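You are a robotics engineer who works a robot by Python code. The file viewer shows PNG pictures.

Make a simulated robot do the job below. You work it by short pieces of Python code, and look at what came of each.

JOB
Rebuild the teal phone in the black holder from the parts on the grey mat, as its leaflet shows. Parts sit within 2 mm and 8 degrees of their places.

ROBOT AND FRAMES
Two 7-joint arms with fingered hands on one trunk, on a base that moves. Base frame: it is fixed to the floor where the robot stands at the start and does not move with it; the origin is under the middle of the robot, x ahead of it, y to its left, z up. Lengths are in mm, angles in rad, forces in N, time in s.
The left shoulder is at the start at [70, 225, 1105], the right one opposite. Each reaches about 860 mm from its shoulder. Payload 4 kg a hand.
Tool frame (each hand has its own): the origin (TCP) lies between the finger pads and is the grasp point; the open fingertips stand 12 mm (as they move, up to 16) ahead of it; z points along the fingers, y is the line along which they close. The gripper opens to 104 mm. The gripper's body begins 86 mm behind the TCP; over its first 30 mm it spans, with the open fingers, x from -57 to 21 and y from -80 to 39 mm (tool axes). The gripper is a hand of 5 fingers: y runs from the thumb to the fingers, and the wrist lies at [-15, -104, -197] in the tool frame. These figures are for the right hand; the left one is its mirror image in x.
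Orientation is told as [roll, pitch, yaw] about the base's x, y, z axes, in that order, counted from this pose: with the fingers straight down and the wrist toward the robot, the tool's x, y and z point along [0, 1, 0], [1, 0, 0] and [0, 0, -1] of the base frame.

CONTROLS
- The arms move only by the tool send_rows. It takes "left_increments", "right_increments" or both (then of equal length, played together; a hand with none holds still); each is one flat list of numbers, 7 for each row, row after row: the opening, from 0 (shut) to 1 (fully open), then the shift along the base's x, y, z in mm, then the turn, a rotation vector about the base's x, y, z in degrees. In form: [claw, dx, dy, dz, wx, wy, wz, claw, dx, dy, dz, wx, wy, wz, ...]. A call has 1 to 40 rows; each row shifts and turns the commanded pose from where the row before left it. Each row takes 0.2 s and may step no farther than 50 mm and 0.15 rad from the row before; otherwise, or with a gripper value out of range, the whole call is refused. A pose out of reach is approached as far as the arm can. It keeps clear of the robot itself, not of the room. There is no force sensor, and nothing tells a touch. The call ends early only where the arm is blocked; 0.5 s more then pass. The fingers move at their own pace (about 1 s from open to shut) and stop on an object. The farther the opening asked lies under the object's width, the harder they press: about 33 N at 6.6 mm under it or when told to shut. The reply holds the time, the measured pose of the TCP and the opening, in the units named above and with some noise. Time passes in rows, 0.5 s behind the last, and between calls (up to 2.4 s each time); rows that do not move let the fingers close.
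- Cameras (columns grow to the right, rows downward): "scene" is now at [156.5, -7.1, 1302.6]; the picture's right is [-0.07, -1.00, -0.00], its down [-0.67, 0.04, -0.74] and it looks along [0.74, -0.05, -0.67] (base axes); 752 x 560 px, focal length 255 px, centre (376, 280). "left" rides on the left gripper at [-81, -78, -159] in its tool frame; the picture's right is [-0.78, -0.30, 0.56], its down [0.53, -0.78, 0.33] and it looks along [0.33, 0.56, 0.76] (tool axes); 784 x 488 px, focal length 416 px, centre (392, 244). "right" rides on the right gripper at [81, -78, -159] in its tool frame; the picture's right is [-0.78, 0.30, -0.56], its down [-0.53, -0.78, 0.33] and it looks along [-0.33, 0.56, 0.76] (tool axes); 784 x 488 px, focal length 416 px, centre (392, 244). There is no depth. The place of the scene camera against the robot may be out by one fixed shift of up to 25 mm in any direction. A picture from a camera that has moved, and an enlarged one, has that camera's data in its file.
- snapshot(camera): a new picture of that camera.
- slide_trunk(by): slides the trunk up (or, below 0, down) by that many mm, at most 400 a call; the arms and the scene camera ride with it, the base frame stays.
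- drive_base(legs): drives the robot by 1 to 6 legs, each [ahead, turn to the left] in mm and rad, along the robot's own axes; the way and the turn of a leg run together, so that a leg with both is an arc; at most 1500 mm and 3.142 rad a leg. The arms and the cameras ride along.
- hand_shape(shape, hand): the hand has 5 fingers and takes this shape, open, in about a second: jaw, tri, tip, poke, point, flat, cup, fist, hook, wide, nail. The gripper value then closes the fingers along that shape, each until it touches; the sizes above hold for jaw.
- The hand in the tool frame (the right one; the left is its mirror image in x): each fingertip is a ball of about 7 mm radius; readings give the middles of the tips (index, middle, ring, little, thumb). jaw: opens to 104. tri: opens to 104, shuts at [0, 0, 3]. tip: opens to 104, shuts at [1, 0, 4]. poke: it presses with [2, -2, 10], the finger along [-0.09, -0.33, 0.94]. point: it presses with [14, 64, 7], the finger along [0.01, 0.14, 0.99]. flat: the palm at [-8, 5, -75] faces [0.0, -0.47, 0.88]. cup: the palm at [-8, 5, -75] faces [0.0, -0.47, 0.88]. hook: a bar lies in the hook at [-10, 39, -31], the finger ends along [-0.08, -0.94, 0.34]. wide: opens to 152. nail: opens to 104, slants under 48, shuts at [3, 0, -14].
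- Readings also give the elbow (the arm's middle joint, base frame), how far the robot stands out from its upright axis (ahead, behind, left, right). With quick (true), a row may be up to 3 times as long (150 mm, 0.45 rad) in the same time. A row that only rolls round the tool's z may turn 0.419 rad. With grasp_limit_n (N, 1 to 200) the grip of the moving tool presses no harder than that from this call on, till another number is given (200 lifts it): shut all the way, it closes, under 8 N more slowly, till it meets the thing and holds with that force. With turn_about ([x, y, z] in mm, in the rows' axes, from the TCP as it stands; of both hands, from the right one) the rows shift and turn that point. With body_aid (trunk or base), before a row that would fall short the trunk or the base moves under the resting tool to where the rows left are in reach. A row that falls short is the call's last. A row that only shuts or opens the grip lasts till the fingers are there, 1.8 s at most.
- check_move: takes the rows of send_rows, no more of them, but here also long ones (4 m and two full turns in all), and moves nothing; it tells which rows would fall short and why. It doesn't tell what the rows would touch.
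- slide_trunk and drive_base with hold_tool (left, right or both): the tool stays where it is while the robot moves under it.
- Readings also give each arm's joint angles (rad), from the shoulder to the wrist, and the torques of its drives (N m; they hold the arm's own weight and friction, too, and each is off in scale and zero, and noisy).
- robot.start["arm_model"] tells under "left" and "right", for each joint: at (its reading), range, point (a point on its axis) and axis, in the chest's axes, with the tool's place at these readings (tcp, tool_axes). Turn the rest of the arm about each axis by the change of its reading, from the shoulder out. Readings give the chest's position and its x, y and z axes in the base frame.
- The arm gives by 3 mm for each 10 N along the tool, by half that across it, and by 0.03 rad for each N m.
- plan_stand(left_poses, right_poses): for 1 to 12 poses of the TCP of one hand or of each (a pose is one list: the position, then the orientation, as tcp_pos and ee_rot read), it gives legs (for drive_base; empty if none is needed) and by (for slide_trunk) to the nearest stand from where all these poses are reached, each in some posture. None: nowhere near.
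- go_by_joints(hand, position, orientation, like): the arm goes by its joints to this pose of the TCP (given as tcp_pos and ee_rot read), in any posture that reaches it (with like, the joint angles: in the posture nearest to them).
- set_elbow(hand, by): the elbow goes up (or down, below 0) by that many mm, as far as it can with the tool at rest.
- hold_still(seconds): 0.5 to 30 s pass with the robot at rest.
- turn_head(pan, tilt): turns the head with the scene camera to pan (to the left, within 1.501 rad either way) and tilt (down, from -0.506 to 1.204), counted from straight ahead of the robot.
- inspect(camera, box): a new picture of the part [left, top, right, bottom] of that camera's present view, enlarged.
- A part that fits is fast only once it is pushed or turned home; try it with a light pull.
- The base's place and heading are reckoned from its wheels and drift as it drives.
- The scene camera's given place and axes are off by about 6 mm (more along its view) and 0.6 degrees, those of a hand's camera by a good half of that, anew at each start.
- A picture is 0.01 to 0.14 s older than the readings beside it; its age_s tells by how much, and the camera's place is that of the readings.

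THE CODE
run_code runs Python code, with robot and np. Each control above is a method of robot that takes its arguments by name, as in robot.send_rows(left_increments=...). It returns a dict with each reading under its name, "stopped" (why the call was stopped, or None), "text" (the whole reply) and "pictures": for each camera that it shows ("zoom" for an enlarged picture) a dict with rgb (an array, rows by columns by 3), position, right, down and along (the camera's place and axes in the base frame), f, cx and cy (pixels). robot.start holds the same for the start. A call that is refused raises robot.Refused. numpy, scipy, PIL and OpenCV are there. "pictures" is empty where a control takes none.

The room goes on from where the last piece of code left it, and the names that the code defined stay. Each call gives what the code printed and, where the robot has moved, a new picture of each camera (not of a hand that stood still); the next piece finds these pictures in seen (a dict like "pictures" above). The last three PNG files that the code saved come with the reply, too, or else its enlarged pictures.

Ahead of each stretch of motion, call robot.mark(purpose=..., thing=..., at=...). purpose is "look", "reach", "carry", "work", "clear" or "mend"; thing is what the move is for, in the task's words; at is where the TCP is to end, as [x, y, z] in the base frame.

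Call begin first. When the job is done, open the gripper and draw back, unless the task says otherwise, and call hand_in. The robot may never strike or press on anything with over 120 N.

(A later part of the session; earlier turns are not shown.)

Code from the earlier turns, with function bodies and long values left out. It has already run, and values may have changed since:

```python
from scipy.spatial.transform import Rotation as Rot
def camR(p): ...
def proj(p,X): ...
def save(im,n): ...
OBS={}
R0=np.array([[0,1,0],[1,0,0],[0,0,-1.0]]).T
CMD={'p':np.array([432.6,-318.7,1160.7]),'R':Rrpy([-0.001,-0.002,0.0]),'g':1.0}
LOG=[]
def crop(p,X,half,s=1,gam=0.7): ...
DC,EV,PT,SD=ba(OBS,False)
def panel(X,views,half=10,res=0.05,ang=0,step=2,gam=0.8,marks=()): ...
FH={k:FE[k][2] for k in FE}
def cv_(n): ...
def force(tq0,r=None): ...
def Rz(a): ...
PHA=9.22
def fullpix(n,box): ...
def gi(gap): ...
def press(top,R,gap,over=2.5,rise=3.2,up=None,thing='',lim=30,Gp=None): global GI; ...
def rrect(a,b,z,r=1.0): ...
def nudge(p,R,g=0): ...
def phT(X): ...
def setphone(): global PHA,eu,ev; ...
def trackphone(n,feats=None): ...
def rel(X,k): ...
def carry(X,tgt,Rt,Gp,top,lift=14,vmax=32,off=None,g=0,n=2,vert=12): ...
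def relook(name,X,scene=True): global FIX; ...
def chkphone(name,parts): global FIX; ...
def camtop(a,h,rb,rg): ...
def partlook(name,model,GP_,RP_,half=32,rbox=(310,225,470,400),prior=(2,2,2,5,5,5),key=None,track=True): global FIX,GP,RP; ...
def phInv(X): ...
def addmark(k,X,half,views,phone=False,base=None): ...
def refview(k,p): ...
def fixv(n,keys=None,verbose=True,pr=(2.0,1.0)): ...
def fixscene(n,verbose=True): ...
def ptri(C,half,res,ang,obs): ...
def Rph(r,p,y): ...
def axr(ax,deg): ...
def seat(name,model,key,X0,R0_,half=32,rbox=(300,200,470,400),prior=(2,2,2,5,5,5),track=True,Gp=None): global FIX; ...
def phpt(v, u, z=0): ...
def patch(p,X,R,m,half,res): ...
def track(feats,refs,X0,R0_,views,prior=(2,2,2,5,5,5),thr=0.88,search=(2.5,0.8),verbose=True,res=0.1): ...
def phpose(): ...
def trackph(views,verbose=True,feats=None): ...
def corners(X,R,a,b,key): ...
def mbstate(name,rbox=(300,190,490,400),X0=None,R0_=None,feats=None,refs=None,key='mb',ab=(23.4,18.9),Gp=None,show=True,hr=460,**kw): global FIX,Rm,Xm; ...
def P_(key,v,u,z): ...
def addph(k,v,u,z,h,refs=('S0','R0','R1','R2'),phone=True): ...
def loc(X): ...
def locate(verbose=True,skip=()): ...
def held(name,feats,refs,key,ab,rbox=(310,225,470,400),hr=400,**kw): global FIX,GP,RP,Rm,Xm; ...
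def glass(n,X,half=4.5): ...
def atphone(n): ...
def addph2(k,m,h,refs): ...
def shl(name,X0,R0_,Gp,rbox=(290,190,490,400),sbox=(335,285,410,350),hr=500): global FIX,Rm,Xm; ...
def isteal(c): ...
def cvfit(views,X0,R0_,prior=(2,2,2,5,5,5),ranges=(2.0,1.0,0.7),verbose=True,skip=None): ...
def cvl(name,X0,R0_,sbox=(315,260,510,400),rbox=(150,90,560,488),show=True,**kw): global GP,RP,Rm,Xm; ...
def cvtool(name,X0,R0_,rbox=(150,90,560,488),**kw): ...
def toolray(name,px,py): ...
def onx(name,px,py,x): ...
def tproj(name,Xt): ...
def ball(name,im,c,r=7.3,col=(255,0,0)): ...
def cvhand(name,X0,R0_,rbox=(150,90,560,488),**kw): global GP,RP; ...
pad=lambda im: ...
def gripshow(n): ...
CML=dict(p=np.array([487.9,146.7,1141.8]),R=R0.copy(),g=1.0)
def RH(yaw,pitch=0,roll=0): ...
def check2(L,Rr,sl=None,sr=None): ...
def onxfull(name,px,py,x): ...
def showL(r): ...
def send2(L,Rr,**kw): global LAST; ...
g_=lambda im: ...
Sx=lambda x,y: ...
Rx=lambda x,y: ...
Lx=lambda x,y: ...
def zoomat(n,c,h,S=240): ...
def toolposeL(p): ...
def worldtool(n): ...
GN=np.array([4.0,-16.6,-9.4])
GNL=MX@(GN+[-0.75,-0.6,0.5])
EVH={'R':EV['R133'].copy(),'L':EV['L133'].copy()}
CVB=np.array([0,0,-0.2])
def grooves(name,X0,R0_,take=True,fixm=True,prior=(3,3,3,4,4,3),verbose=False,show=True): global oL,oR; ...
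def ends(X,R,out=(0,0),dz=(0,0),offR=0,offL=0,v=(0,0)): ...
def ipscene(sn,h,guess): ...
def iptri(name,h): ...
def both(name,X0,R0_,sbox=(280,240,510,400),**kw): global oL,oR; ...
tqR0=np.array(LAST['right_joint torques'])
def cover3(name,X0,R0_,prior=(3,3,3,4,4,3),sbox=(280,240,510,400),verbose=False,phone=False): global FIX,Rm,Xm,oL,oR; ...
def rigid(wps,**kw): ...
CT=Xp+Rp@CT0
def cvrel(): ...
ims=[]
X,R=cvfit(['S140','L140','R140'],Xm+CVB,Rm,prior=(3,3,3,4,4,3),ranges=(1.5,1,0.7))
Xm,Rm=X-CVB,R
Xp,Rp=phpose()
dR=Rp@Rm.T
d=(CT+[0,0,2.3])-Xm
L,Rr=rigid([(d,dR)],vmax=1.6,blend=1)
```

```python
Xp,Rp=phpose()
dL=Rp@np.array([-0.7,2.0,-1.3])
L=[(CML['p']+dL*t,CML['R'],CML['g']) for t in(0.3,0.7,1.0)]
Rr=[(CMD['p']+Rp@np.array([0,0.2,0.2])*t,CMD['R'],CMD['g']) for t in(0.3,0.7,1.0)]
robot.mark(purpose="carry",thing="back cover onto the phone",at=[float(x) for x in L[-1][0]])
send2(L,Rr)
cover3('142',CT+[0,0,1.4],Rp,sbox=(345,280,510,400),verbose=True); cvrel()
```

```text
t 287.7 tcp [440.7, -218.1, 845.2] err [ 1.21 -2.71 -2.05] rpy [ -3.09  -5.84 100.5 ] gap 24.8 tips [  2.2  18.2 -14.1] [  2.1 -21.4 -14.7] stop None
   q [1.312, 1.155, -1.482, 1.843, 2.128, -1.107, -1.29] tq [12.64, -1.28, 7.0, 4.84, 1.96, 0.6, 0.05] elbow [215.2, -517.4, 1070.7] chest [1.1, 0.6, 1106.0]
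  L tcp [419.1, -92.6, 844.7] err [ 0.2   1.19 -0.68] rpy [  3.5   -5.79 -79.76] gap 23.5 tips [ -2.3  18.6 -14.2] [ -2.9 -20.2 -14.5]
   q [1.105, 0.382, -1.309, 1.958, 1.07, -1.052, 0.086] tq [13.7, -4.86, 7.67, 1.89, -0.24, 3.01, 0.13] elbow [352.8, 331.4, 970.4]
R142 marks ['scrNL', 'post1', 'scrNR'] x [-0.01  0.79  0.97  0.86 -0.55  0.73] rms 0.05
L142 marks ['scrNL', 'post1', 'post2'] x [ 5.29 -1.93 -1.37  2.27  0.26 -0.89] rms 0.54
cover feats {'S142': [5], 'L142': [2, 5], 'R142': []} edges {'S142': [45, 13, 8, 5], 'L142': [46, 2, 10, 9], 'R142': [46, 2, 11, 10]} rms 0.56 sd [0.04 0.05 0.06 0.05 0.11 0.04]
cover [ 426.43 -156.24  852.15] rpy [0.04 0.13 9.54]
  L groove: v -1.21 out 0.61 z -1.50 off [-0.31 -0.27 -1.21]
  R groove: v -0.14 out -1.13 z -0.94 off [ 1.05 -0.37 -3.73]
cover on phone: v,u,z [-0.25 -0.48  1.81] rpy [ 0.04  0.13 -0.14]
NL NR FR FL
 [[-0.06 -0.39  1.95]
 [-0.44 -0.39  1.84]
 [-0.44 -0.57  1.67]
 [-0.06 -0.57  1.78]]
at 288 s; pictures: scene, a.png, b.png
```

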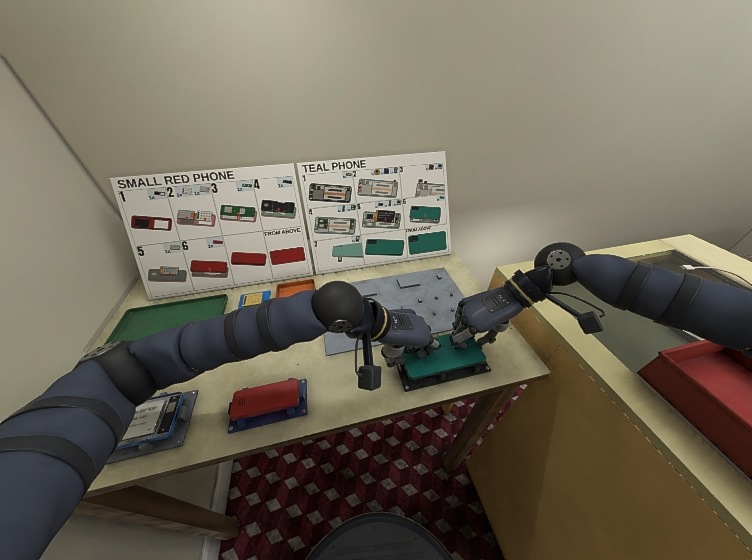

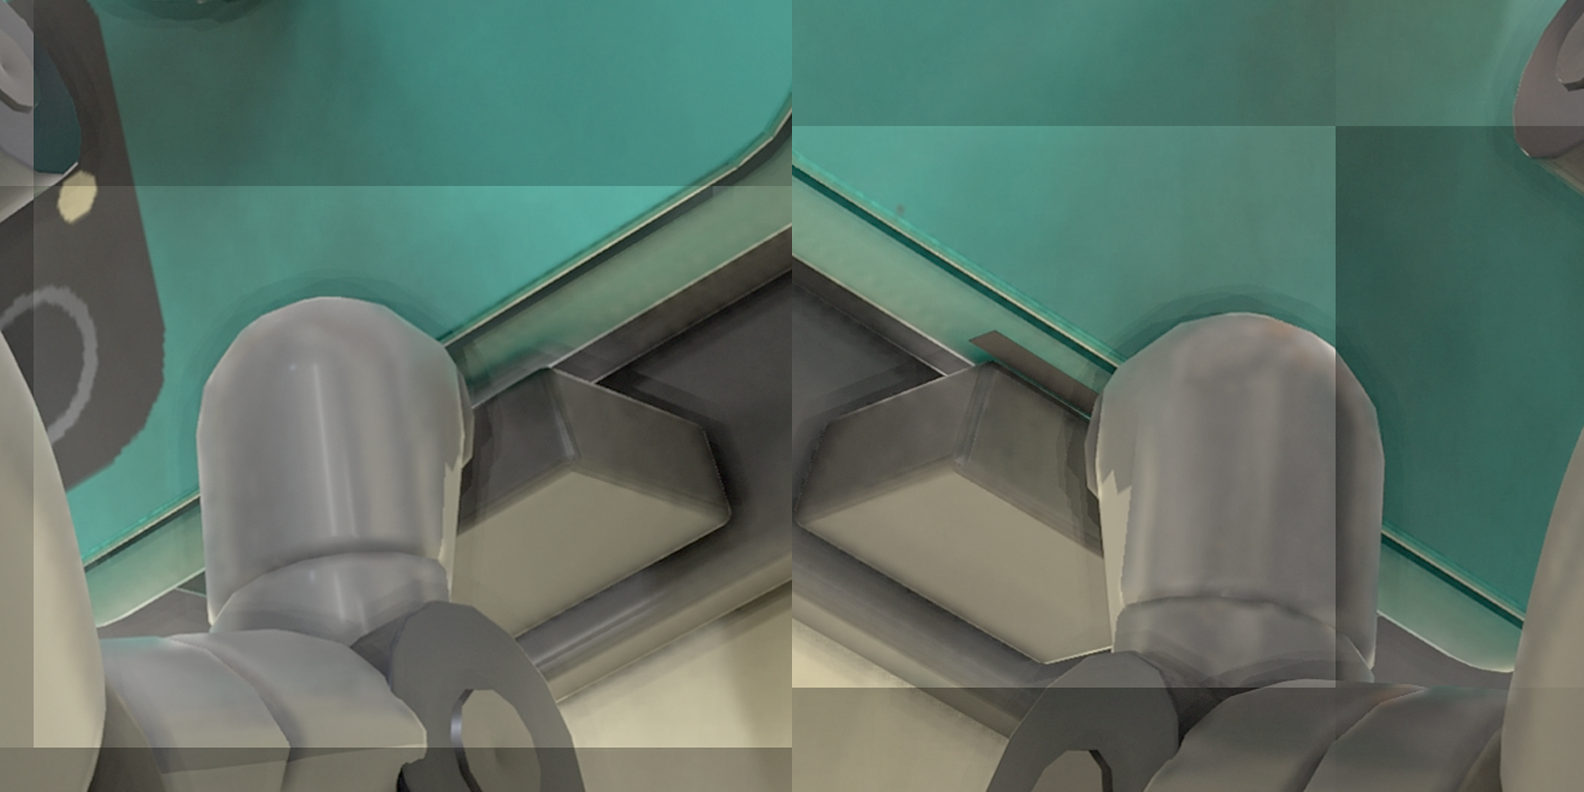

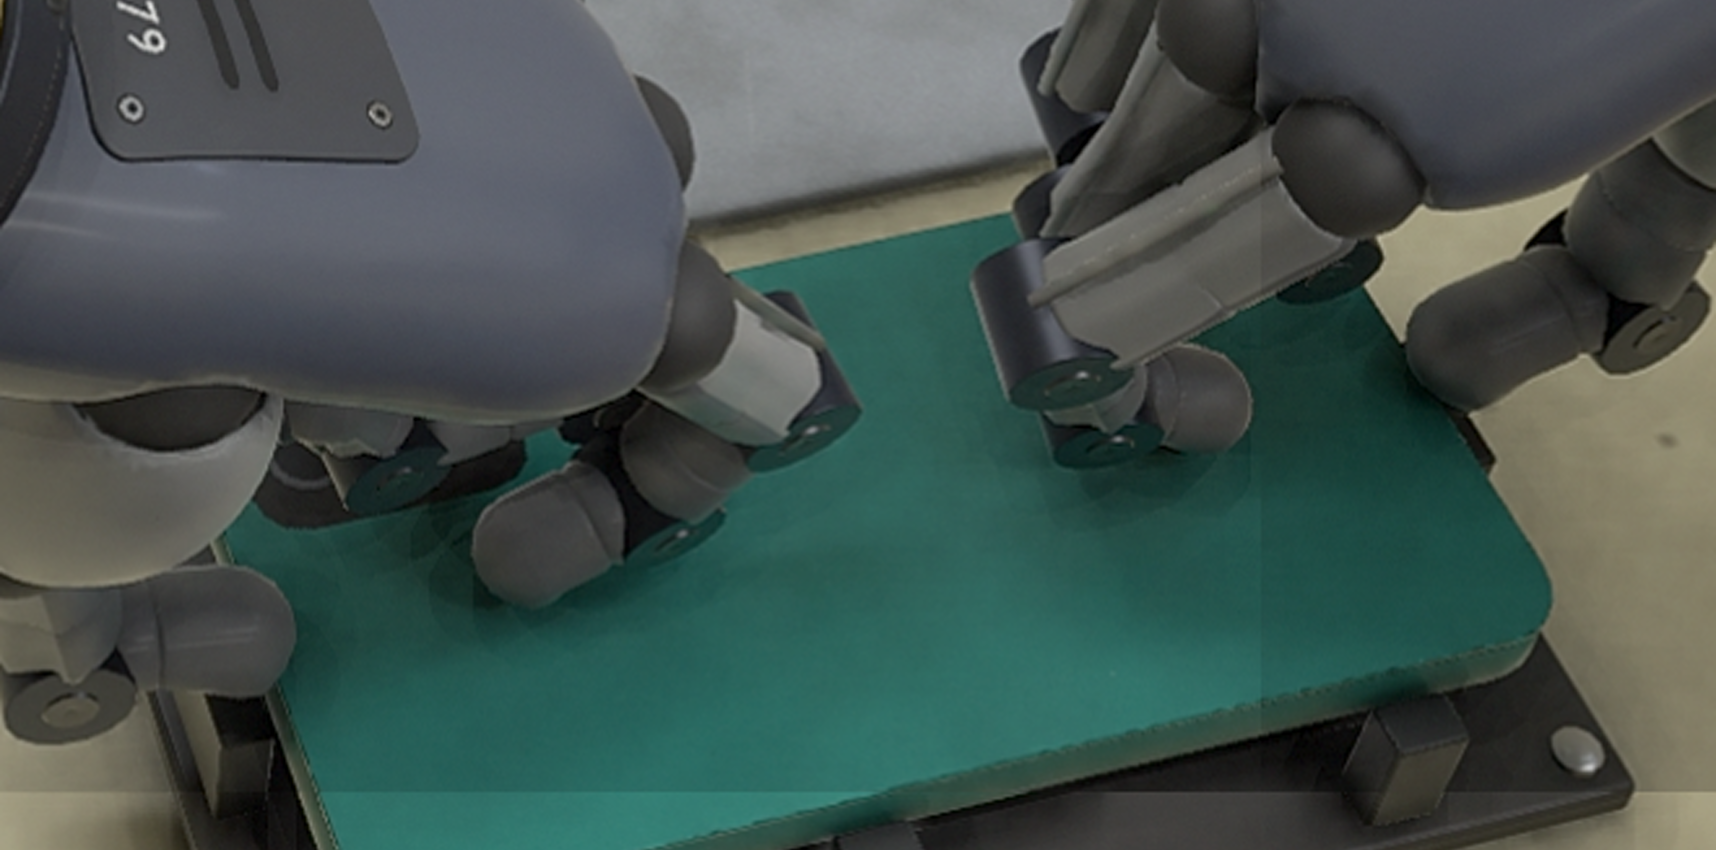

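```python
Xp,Rp=phpose()
GIR=gi(24); GIL=GIR*[-1,1,1]+(GNL-GN*[-1,1,1])
def both(outL,outR,dzL,dzR,pit,base):
    out=[]
    for C,Gh,s,o,dz,yaw in((base[0],GIL,1,outL,dzL,-90),(base[1],GIR,-1,outR,dzR,90)):
        X=C['p']+C['R']@Gh+Rp@[0,s*o,dz]
        ax=Rp@RH(yaw)@np.array([1,0,0])   # tool x, level
        R=Rot.from_rotvec(np.radians(pit)*(Rp@Rz(yaw)@[0,1,0])).as_matrix()@C['R']
        out.append((X-R@Gh,R,C['g']))
    return out
base=(dict(CML),dict(CMD))
for n,Gh in(('L142',GIL),('R142',GIR)):
    P,Q=worldtool(n); print(n,'index underside',loc(P+Q@Gh))
seq=[(1.2,0.7,0,0,0),(2.8,2.2,0,0,0),(4.5,4.2,0,0,0),(5.5,5.5,0.6,0.6,2),(6,6,1.0,1.0,5.5),(6,6,1.0,1.0,8)]
ps=[both(*s,base) for s in seq]; L=[p[0] for p in ps]; Rr=[p[1] for p in ps]
print(np.degrees(Rot.from_matrix(L[-1][1]@R0.T).as_euler('xyz')),np.degrees(Rot.from_matrix(Rr[-1][1]@R0.T).as_euler('xyz')))
print(check2(L,Rr))
```

```text
L142 index underside [-1.96 62.4   8.95]
R142 index underside [ -1.09 -27.88   8.69]
[  3.43   1.96 -79.83] [ -3.19   2.05 100.86]
every row is in reach
left fingertips at the last pose, as now bent (base frame): [[417.0, -108.0, 861.0], [423.0, -84.0, 895.0], [438.0, -79.0, 904.0], [449.0, -76.0, 912.0], [410.0, -69.0, 863.0]]
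right fingertips at the last pose, as now bent (base frame): [[434.0, -203.0, 862.0], [446.0, -223.0, 896.0], [463.0, -222.0, 906.0], [474.0, -221.0, 913.0], [442.0, -242.0, 865.0]]
at 288 s; pictures: scene
```

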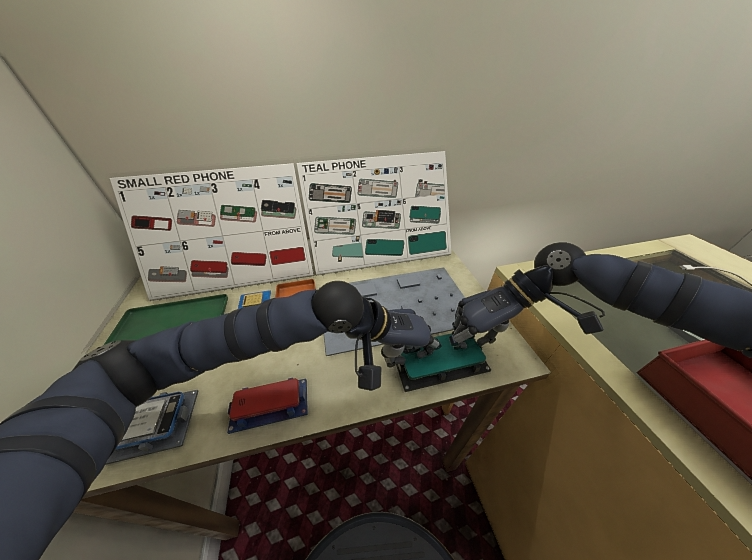

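```python
robot.mark(purpose="clear",thing="let go of the back cover",at=[float(x) for x in Rr[-1][0]])
send2(L,Rr)
cover3('143',CT+[0,0,1.2],Rp,sbox=(345,280,510,400),verbose=True); cvrel()
for n,Gh in(('L143',GIL),('R143',GIR)):
    P,Q=worldtool(n); print(n,'index underside',loc(P+Q@Gh))
```

```text
t 289.4 tcp [439.6, -220.0, 849.4] err [-1.12  2.59 -1.3 ] rpy [ -2.98   1.66 100.61] gap 23.0 tips [  3.2  17.9 -15.6] [  3.  -17.4 -14.3] stop None
   q [1.372, 1.133, -1.501, 1.894, 1.99, -1.143, -1.15] tq [12.98, 2.69, 6.62, 0.44, -0.36, -0.33, -0.22] elbow [228.2, -516.3, 1075.1] chest [1.1, 0.8, 1106.0]
  L tcp [417.3, -89.8, 848.8] err [-0.38 -3.15  0.03] rpy [  3.55   1.2  -79.81] gap 23.2 tips [ -3.4  18.7 -15.6] [ -1.7 -18.3 -14.4]
   q [1.173, 0.326, -1.33, 1.922, 1.119, -1.178, 0.112] tq [13.36, 1.89, 6.34, 1.21, -0.14, -0.4, -0.1] elbow [365.2, 313.2, 984.5]
R143 marks ['spot8', 'scrNL', 'post1', 'post2', 'scrNR'] x [-1.13  0.93 -1.06  1.34 -0.51  0.93] rms 2.35
L143 marks ['scrNL', 'post1'] x [ 0.06  0.5   0.39  1.57  0.25 -0.55] rms 0.03
cover feats {'S143': [], 'L143': [5], 'R143': []} edges {'S143': [45, 11, 8, 6], 'L143': [46, 2, 10, 9], 'R143': [46, 3, 10, 11]} rms 0.42 sd [0.04 0.04 0.06 0.05 0.13 0.04]
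cover [ 425.13 -153.89  856.57] rpy [-0.2  -0.6   9.65]
  L groove: v -1.59 out 2.34 z 0.69 off [-1.24 -2.49 -1.02]
  R groove: v 0.50 out 3.03 z 0.27 off [ 0.14  3.9  -3.18]
cover on phone: v,u,z [-1.14  2.06  6.23] rpy [-0.2  -0.6  -0.03]
NL NR FR FL
 [[-1.1   2.08  5.56]
 [-1.17  2.08  6.11]
 [-1.18  2.05  6.9 ]
 [-1.1   2.04  6.34]]
L143 index underside [-3.27 66.33 10.52]
R143 index underside [ -1.31 -29.51  10.65]
at 289 s; pictures: scene, right, left, a.png, b.png
```

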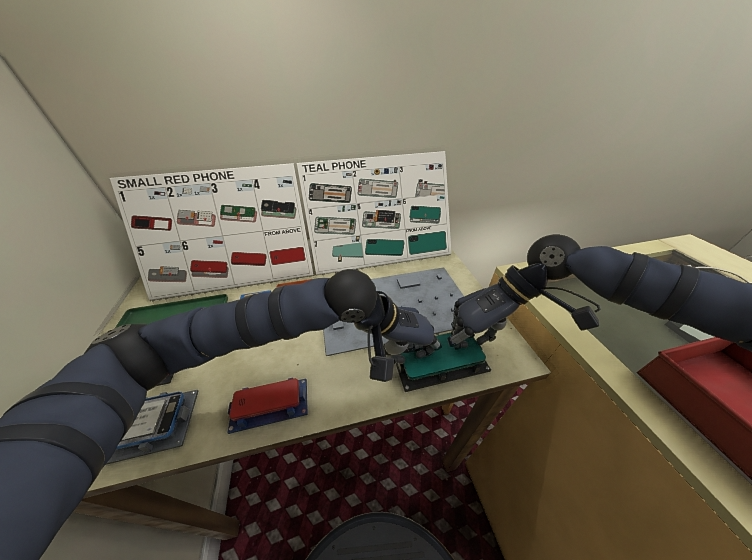

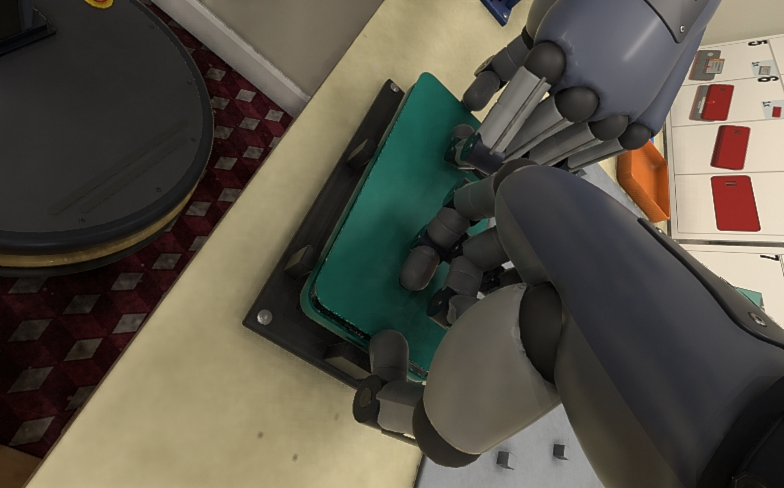

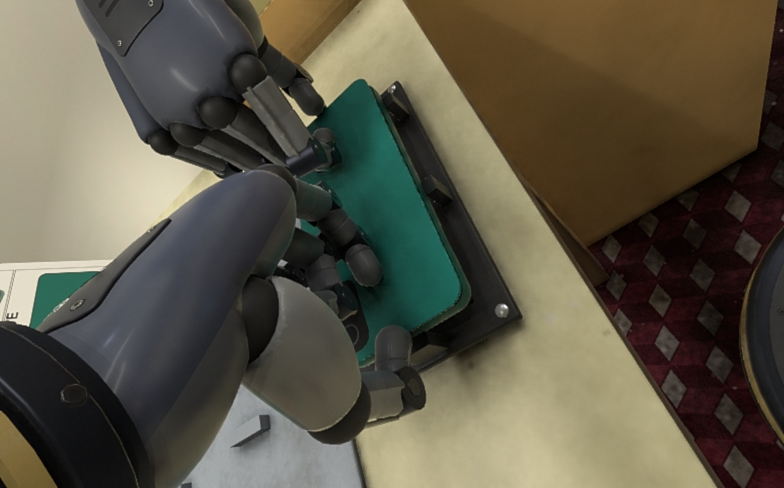

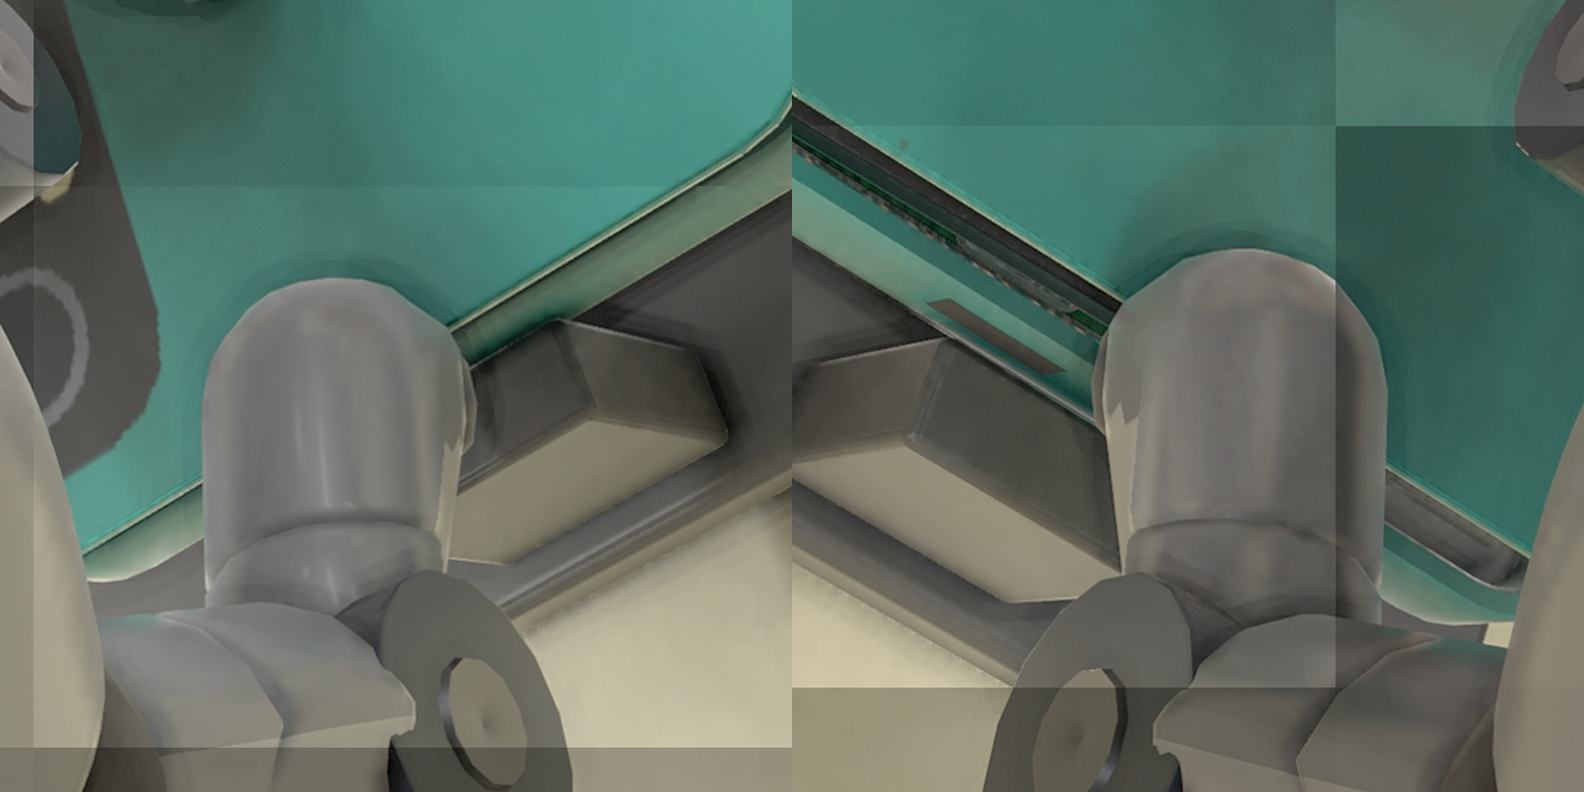

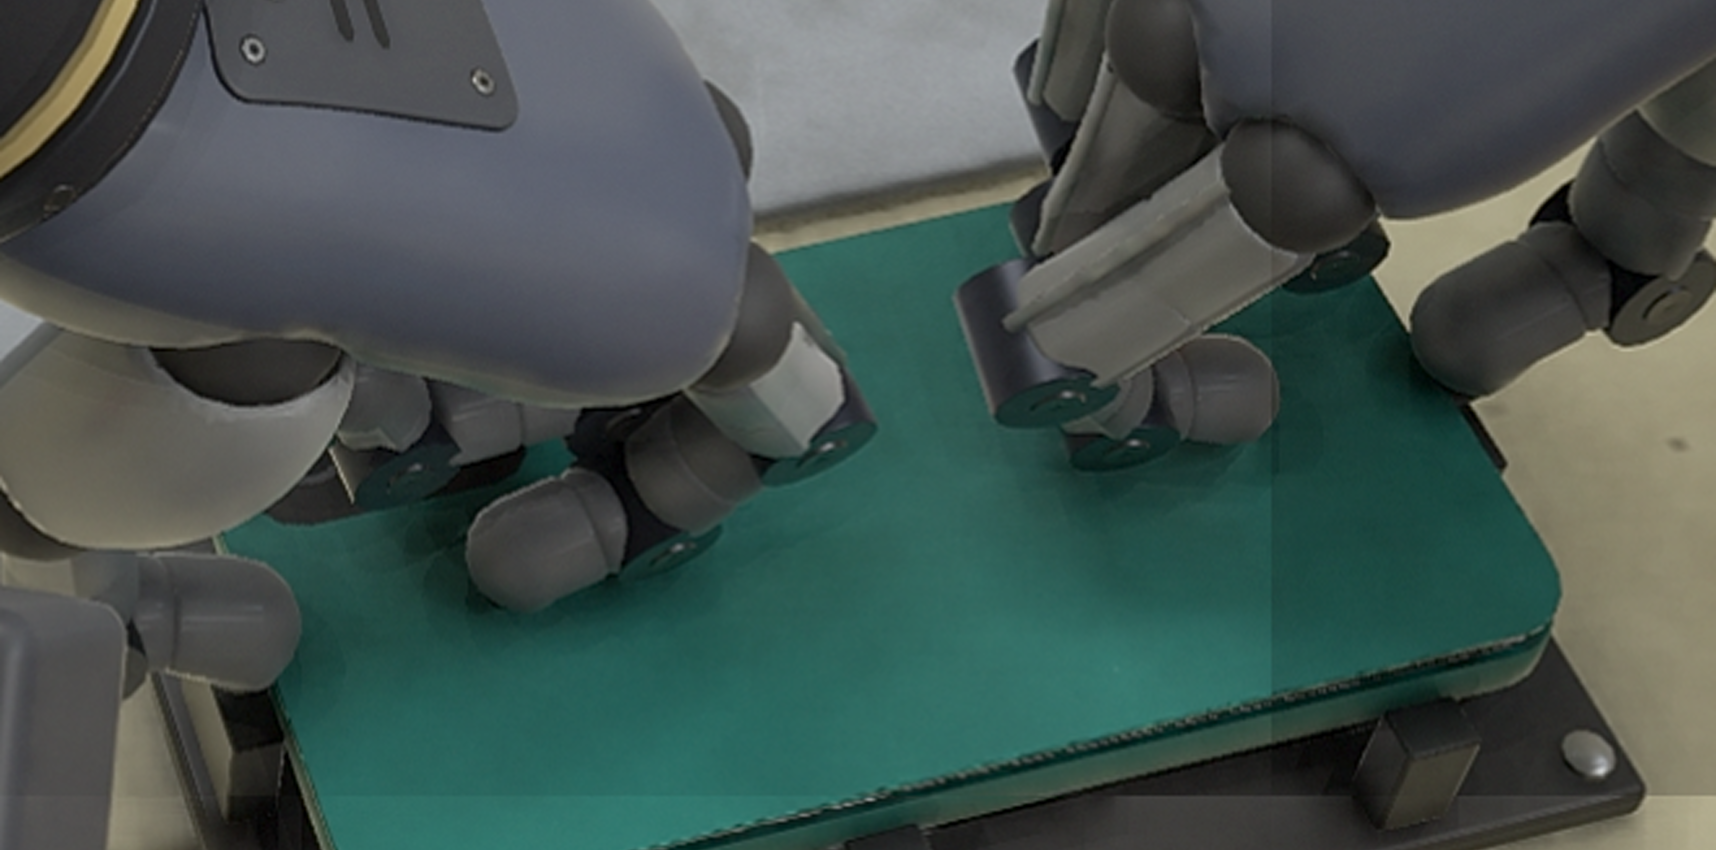

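```python
fixv('R143',['scrNL','post1','scrNR'],pr=(3,2.5)); EVH['R']=EV['R143'].copy()
ims=[panel(PT[k],['L143','R143','S143'],8,0.04,PHA) for k in['scrNL','scrNR','post1','post2']]
save(np.vstack(ims),'a.png')
X,R=cvfit(['S143','L143','R143'],Xm+CVB,Rm,prior=(3,3,3,4,4,3),ranges=(1.5,1,0.7)); Xm,Rm=X-CVB,R; cvrel()
for n,Gh in(('L143',GIL),('R143',GIR)):
    P,Q=worldtool(n); print(n,'index underside',loc(P+Q@Gh))
for c,r in LOG[-12:]: print(r['time_s'],r['right_finger_gap'],r['right_fingertips'][0],r['right_fingertips'][4],r['left_finger_gap'],r['left_fingertips'][0],r['left_fingertips'][4])
```

```text
R143 marks ['scrNL', 'post1', 'scrNR'] x [-1.13 -0.82  0.71  1.63 -0.62  1.3 ] rms 0.29
cover feats {'S143': [], 'L143': [5], 'R143': []} edges {'S143': [45, 11, 8, 6], 'L143': [46, 2, 10, 9], 'R143': [46, 3, 10, 11]} rms 0.45 sd [0.05 0.05 0.07 0.06 0.15 0.04]
cover on phone: v,u,z [-1.16  2.09  6.22] rpy [-0.27 -0.51 -0.06]
NL NR FR FL
 [[-1.07  2.13  5.51]
 [-1.25  2.13  6.27]
 [-1.25  2.05  6.93]
 [-1.07  2.05  6.18]]
L143 index underside [-3.27 66.33 10.52]
R143 index underside [ -1.28 -29.24  10.35]
267.5 98.9 [9.4, 55.9, 3.7] [0.1, -57.1, 2.1] 103.8 [-6.2, 57.6, 2.9] [-0.4, -59.3, 1.8]
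274.0 23.6 [1.9, 19.7, -13.1] [1.6, -20.0, -14.7] 24.6 [-2.3, 18.6, -14.2] [-2.7, -20.2, -14.6]
275.1 24.1 [2.2, 18.2, -14.1] [1.6, -20.0, -14.7] 24.6 [-2.3, 18.6, -14.2] [-2.7, -20.2, -14.6]
275.6 24.1 [2.2, 18.2, -14.1] [1.6, -20.0, -14.7] 24.6 [-2.3, 18.6, -14.2] [-2.7, -20.2, -14.6]
277.3 24.8 [2.2, 18.2, -14.1] [2.5, -20.8, -15.4] 24.1 [-2.3, 18.6, -14.2] [-1.5, -21.2, -13.1]
278.6 24.9 [2.2, 18.2, -14.1] [2.5, -20.8, -15.4] 24.3 [-2.3, 18.6, -14.2] [-2.1, -20.0, -15.2]
279.9 25.0 [2.2, 18.2, -14.1] [2.5, -20.8, -15.4] 24.0 [-2.3, 18.6, -14.2] [-2.5, -20.4, -14.8]
282.6 24.2 [2.2, 18.2, -14.1] [1.8, -20.1, -15.6] 23.7 [-2.3, 18.6, -14.2] [-2.5, -20.4, -14.8]
285.5 24.8 [2.2, 18.2, -14.1] [3.1, -20.1, -15.2] 23.7 [-2.3, 18.6, -14.2] [-2.5, -20.4, -14.8]
286.7 24.8 [2.2, 18.2, -14.1] [2.4, -20.1, -13.1] 23.7 [-2.3, 18.6, -14.2] [-2.5, -20.4, -14.8]
287.7 24.8 [2.2, 18.2, -14.1] [2.1, -21.4, -14.7] 23.5 [-2.3, 18.6, -14.2] [-2.9, -20.2, -14.5]
289.4 23.0 [3.2, 17.9, -15.6] [3.0, -17.4, -14.3] 23.2 [-3.4, 18.7, -15.6] [-1.7, -18.3, -14.4]
at 289 s; pictures: a.png
```

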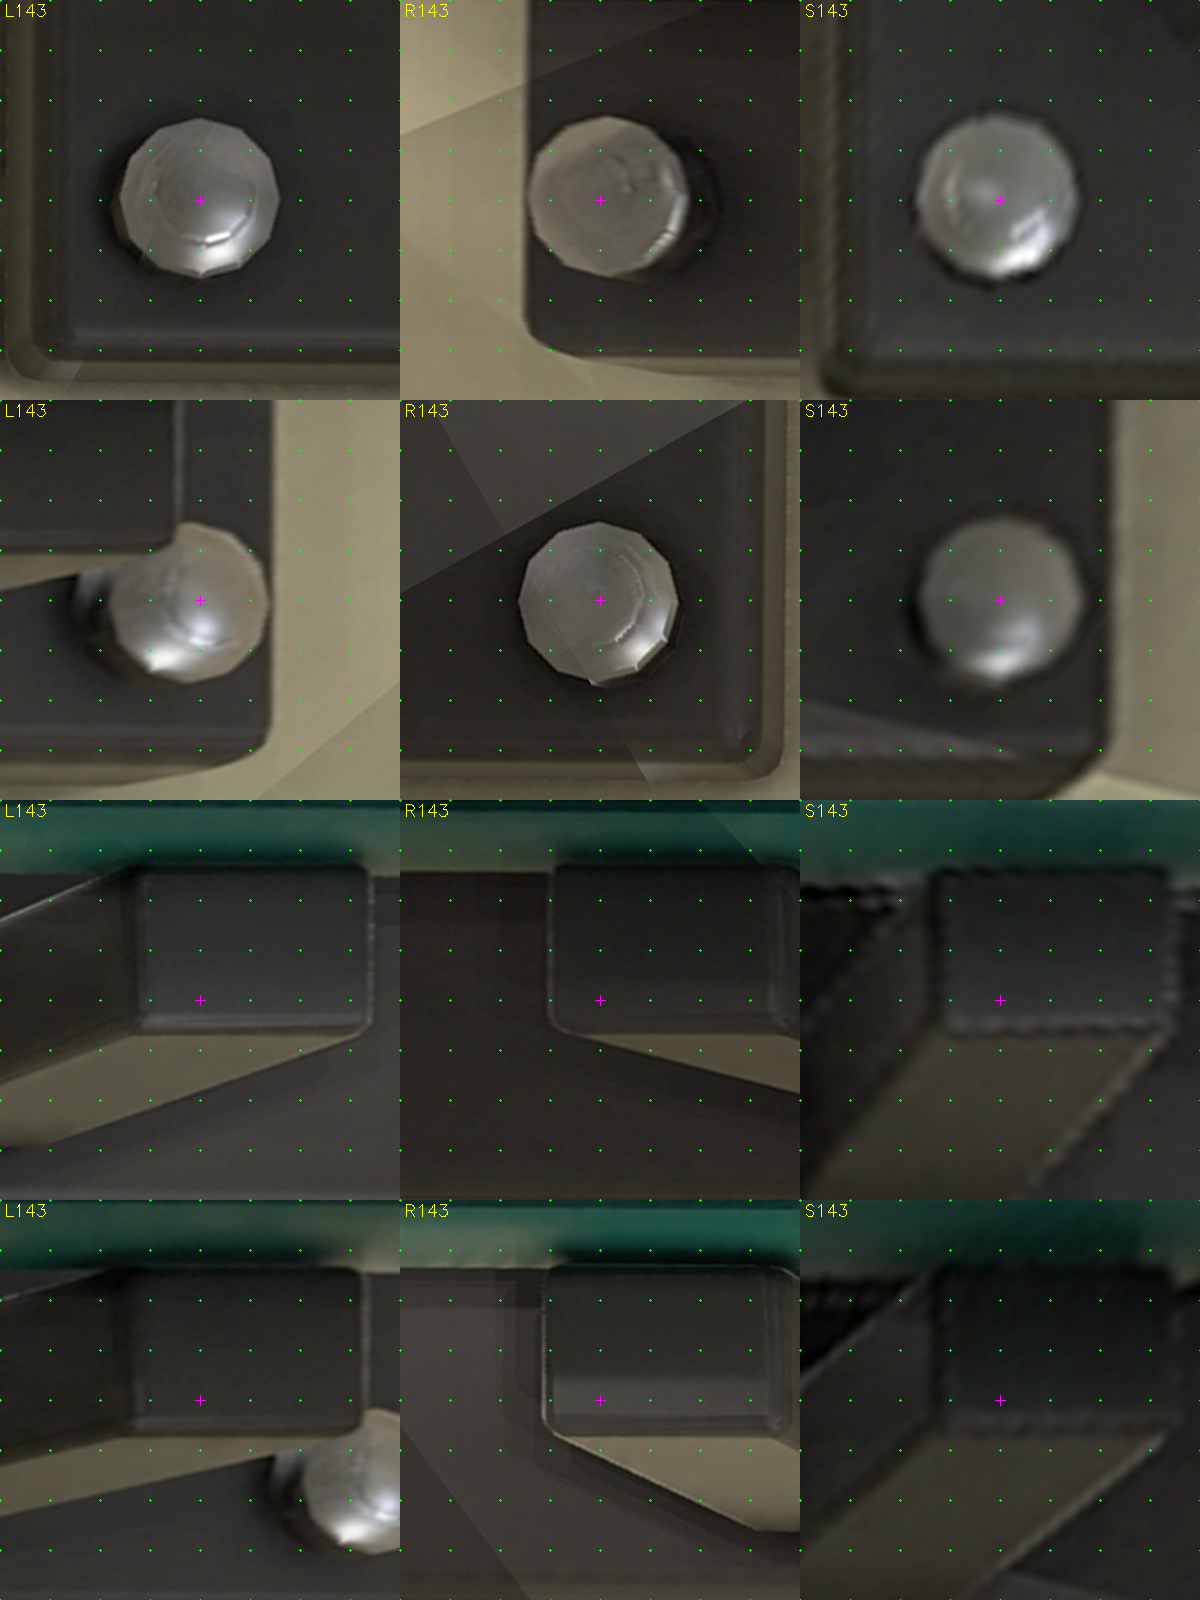

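```python
for c,r in LOG[-12:]:
    f=force(tqR0,r)
    eR=Rp.T@(np.array(r['right_tcp_pos'])-c['p']); eL=Rp.T@(np.array(r['left_tcp_pos'])-c['L']['p']) if 'L' in c else None
    print(r['time_s'],'F right (phone axes)',Rp.T@f,'errR',eR,'errL',eL,'tqL',r['left_joint torques'])
# close looks at the nails
ims=[]
for n,Gh in(('L142',GNL),('L143',GNL),('R142',GN),('R143',GN)):
    P,Q=worldtool(n); ims.append(crop(cv_(n),P+Q@Gh,200,2,0.6)[0])
save(np.vstack([np.hstack(ims[:2]),np.hstack(ims[2:])]),'a.png')
```

```text
267.5 F right (phone axes) [ 0.12  0.82 -2.16] errR [ 0.64  0.85 -2.01] errL [ 0.83 -1.81  0.29] tqL [17.76, 1.63, 6.57, 1.92, 0.37, 0.92, 0.09]
274.0 F right (phone axes) [ 0.41  0.78 -1.92] errR [ 1.6   1.14 -1.71] errL [-0.48 -0.01 -1.51] tqL [18.63, 0.4, 6.49, 1.68, 0.47, 0.62, 0.02]
275.1 F right (phone axes) [ 0.41  0.25 -1.36] errR [ 0.91  0.71 -1.92] errL [-1.48 -1.66 -1.19] tqL [18.17, 0.57, 6.39, 1.96, 0.42, 0.75, 0.06]
275.6 F right (phone axes) [0. 0. 0.] errR [ 0.18 -0.17 -1.72] errL [-2.07 -1.57 -0.49] tqL [17.52, 0.51, 6.48, 1.58, 0.44, 0.74, 0.03]
277.3 F right (phone axes) [-0.16 -4.47  0.44] errR [ 0.07 -1.74 -0.92] errL [-0.79  0.33 -0.49] tqL [17.77, -1.18, 6.34, 2.51, 0.67, 1.15, 0.12]
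278.6 F right (phone axes) [ 0.39 -5.35 -2.43] errR [-0.27 -0.86 -2.72] errL [ 0.27  1.25 -0.79] tqL [18.36, -3.35, 7.0, 2.84, 1.08, 1.68, 0.14]
279.9 F right (phone axes) [ 0.22 -6.9  -2.41] errR [ 1.15 -2.48 -3.95] errL [ 1.88  2.2  -0.74] tqL [17.94, -4.03, 7.3, 3.19, 1.13, 2.04, 0.13]
282.6 F right (phone axes) [-0.3  -6.7  -3.48] errR [ 0.2  -2.69 -2.56] errL [ 2.41  2.33 -1.95] tqL [15.8, -4.54, 8.0, 2.71, 0.49, 2.78, 0.19]
285.5 F right (phone axes) [ 0.09 -8.68 -1.94] errR [ 0.59 -1.88 -1.71] errL [-0.61  2.38 -3.58] tqL [13.87, -6.74, 8.19, 1.65, -0.27, 3.4, 0.17]
286.7 F right (phone axes) [-0.24 -8.73 -1.66] errR [ 0.87 -3.1  -1.85] errL [-0.17  2.11 -1.28] tqL [13.79, -6.34, 7.84, 1.47, -0.33, 3.53, 0.16]
287.7 F right (phone axes) [ 0.24 -6.83 -2.84] errR [ 0.74 -2.88 -2.05] errL [ 0.4   1.14 -0.68] tqL [13.7, -4.86, 7.67, 1.89, -0.24, 3.01, 0.13]
289.4 F right (phone axes) [-0.69  5.49 -1.5 ] errR [-0.67  2.74 -1.3 ] errL [-0.9  -3.04  0.03] tqL [13.36, 1.89, 6.34, 1.21, -0.14, -0.4, -0.1]
at 289 s; pictures: a.png
```

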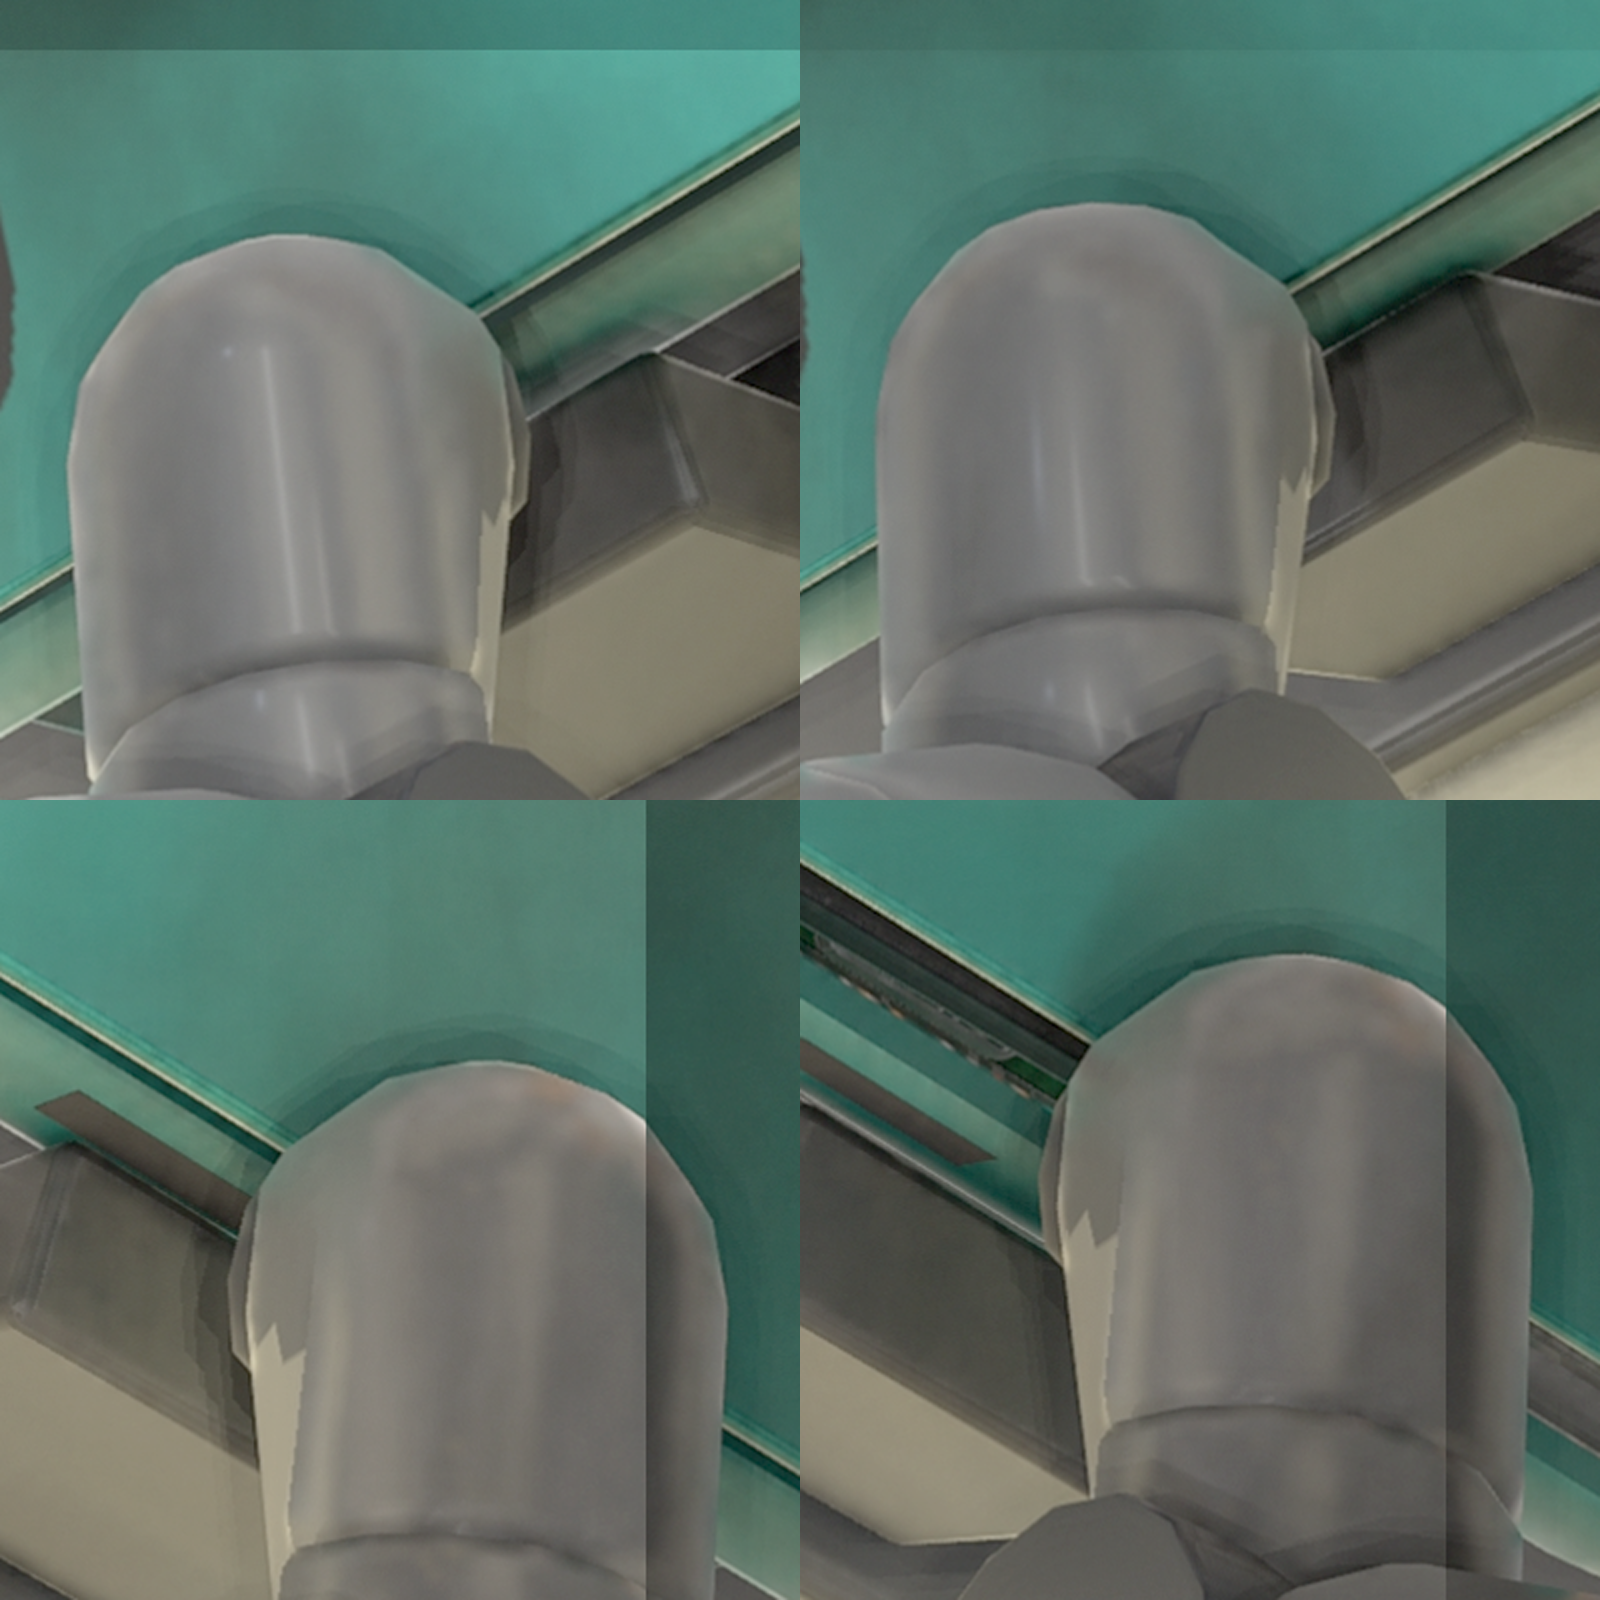

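```python
def bothG(dL,dR_,pit,gap=24,base=base):
    out=[]
    for C,Gh,d,yaw in((base[0],GNL,dL,-90),(base[1],GN,dR_,90)):
        X=C['p']+C['R']@Gh+Rp@np.array(d,float)
        R=Rot.from_rotvec(np.radians(pit)*(Rp@Rz(yaw)@[0,1,0])).as_matrix()@C['R']
        out.append((X-R@Gh,R,gap/104))
    return out
nowL=Rp.T@(CML['p']+CML['R']@GNL-(base[0]['p']+base[0]['R']@GNL)); nowR=Rp.T@(CMD['p']+CMD['R']@GN-(base[1]['p']+base[1]['R']@GN))
print(nowL,nowR)
tL=np.array([0.2,1.8,0.0]); tR=np.array([0.5,-2.5,0.0])
ps=[]
for a,b,c in((0.5,0.1,0.08),(0.9,0.35,0.3),(1,0.7,0.6),(1,0.92,0.88),(1,1,1)):
    f=np.array([c,a,c]); ps.append(bothG(nowL+(tL-nowL)*f,nowR+(tR-nowR)*f,8+(1.5-8)*b))
L=[p[0] for p in ps]; Rr=[p[1] for p in ps]
robot.mark(purpose="mend",thing="back cover onto the phone",at=[float(x) for x in Rr[-1][0]])
send2(L,Rr); print('F',Rp.T@force(tqR0))
cover3('144',CT+[0,0,1.8],Rp,sbox=(345,280,510,400),verbose=True); cvrel()
for n,Gh in(('L144',GIL),('R144',GIR)):
    P,Q=worldtool(n); print(n,'index underside',loc(P+Q@Gh))
```

```text
[-0.    6.11  5.83] [-0.   -6.11  5.83]
t 290.9 tcp [439.7, -217.3, 844.0] err [-0.74  0.66 -2.79] rpy [ -3.38  -4.35 100.78] gap 25.4 tips [  2.6  19.3 -14.4] [  2.7 -19.9 -14.9] stop None
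   q [1.312, 1.152, -1.473, 1.857, 2.093, -1.112, -1.264] tq [13.04, 1.15, 6.41, 1.87, 0.45, 0.12, -0.09] elbow [220.1, -518.8, 1066.8] chest [0.9, 0.9, 1106.0]
  L tcp [418.6, -92.2, 844.3] err [-0.16 -0.4  -0.61] rpy [  3.27  -4.87 -79.81] gap 23.5 tips [ -2.3  18.3 -13.6] [ -1.7 -20.1 -16.3]
   q [1.112, 0.374, -1.309, 1.951, 1.082, -1.073, 0.084] tq [13.47, -0.07, 6.16, 1.14, -0.09, 0.5, -0.04] elbow [354.2, 329.2, 971.4]
F [-0.43  0.98 -1.24]
R144 marks ['scrNL', 'post1', 'scrNR'] x [-0.26 -0.41  1.71 -0.33 -1.03  0.48] rms 0.25
L144 marks ['scrNL', 'post1', 'post2'] x [ 0.08  0.53  0.8   1.62 -0.44  0.42] rms 0.13
cover feats {'S144': [5], 'L144': [5], 'R144': []} edges {'S144': [45, 13, 9, 6], 'L144': [46, 2, 10, 9], 'R144': [46, 2, 11, 11]} rms 0.5 sd [0.05 0.05 0.07 0.05 0.15 0.04]
cover [ 426.4  -155.84  852.04] rpy [ 1.29 -0.26  9.65]
  L groove: v -1.78 out 1.46 z -2.14 off [-1.07 -0.99 -0.15]
  R groove: v -0.47 out -1.20 z 1.68 off [-0.11  2.56 -2.82]
cover on phone: v,u,z [-0.22 -0.07  1.7 ] rpy [ 1.29 -0.26 -0.03]
NL NR FR FL
 [[-0.19 -0.08  3.32]
 [-0.25 -0.04 -0.26]
 [-0.25 -0.07  0.08]
 [-0.19 -0.11  3.66]]
L144 index underside [-2.65 63.55  9.25]
R144 index underside [ -1.39 -27.23   8.72]
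at 291 s; pictures: scene, right, left, a.png, b.png
```

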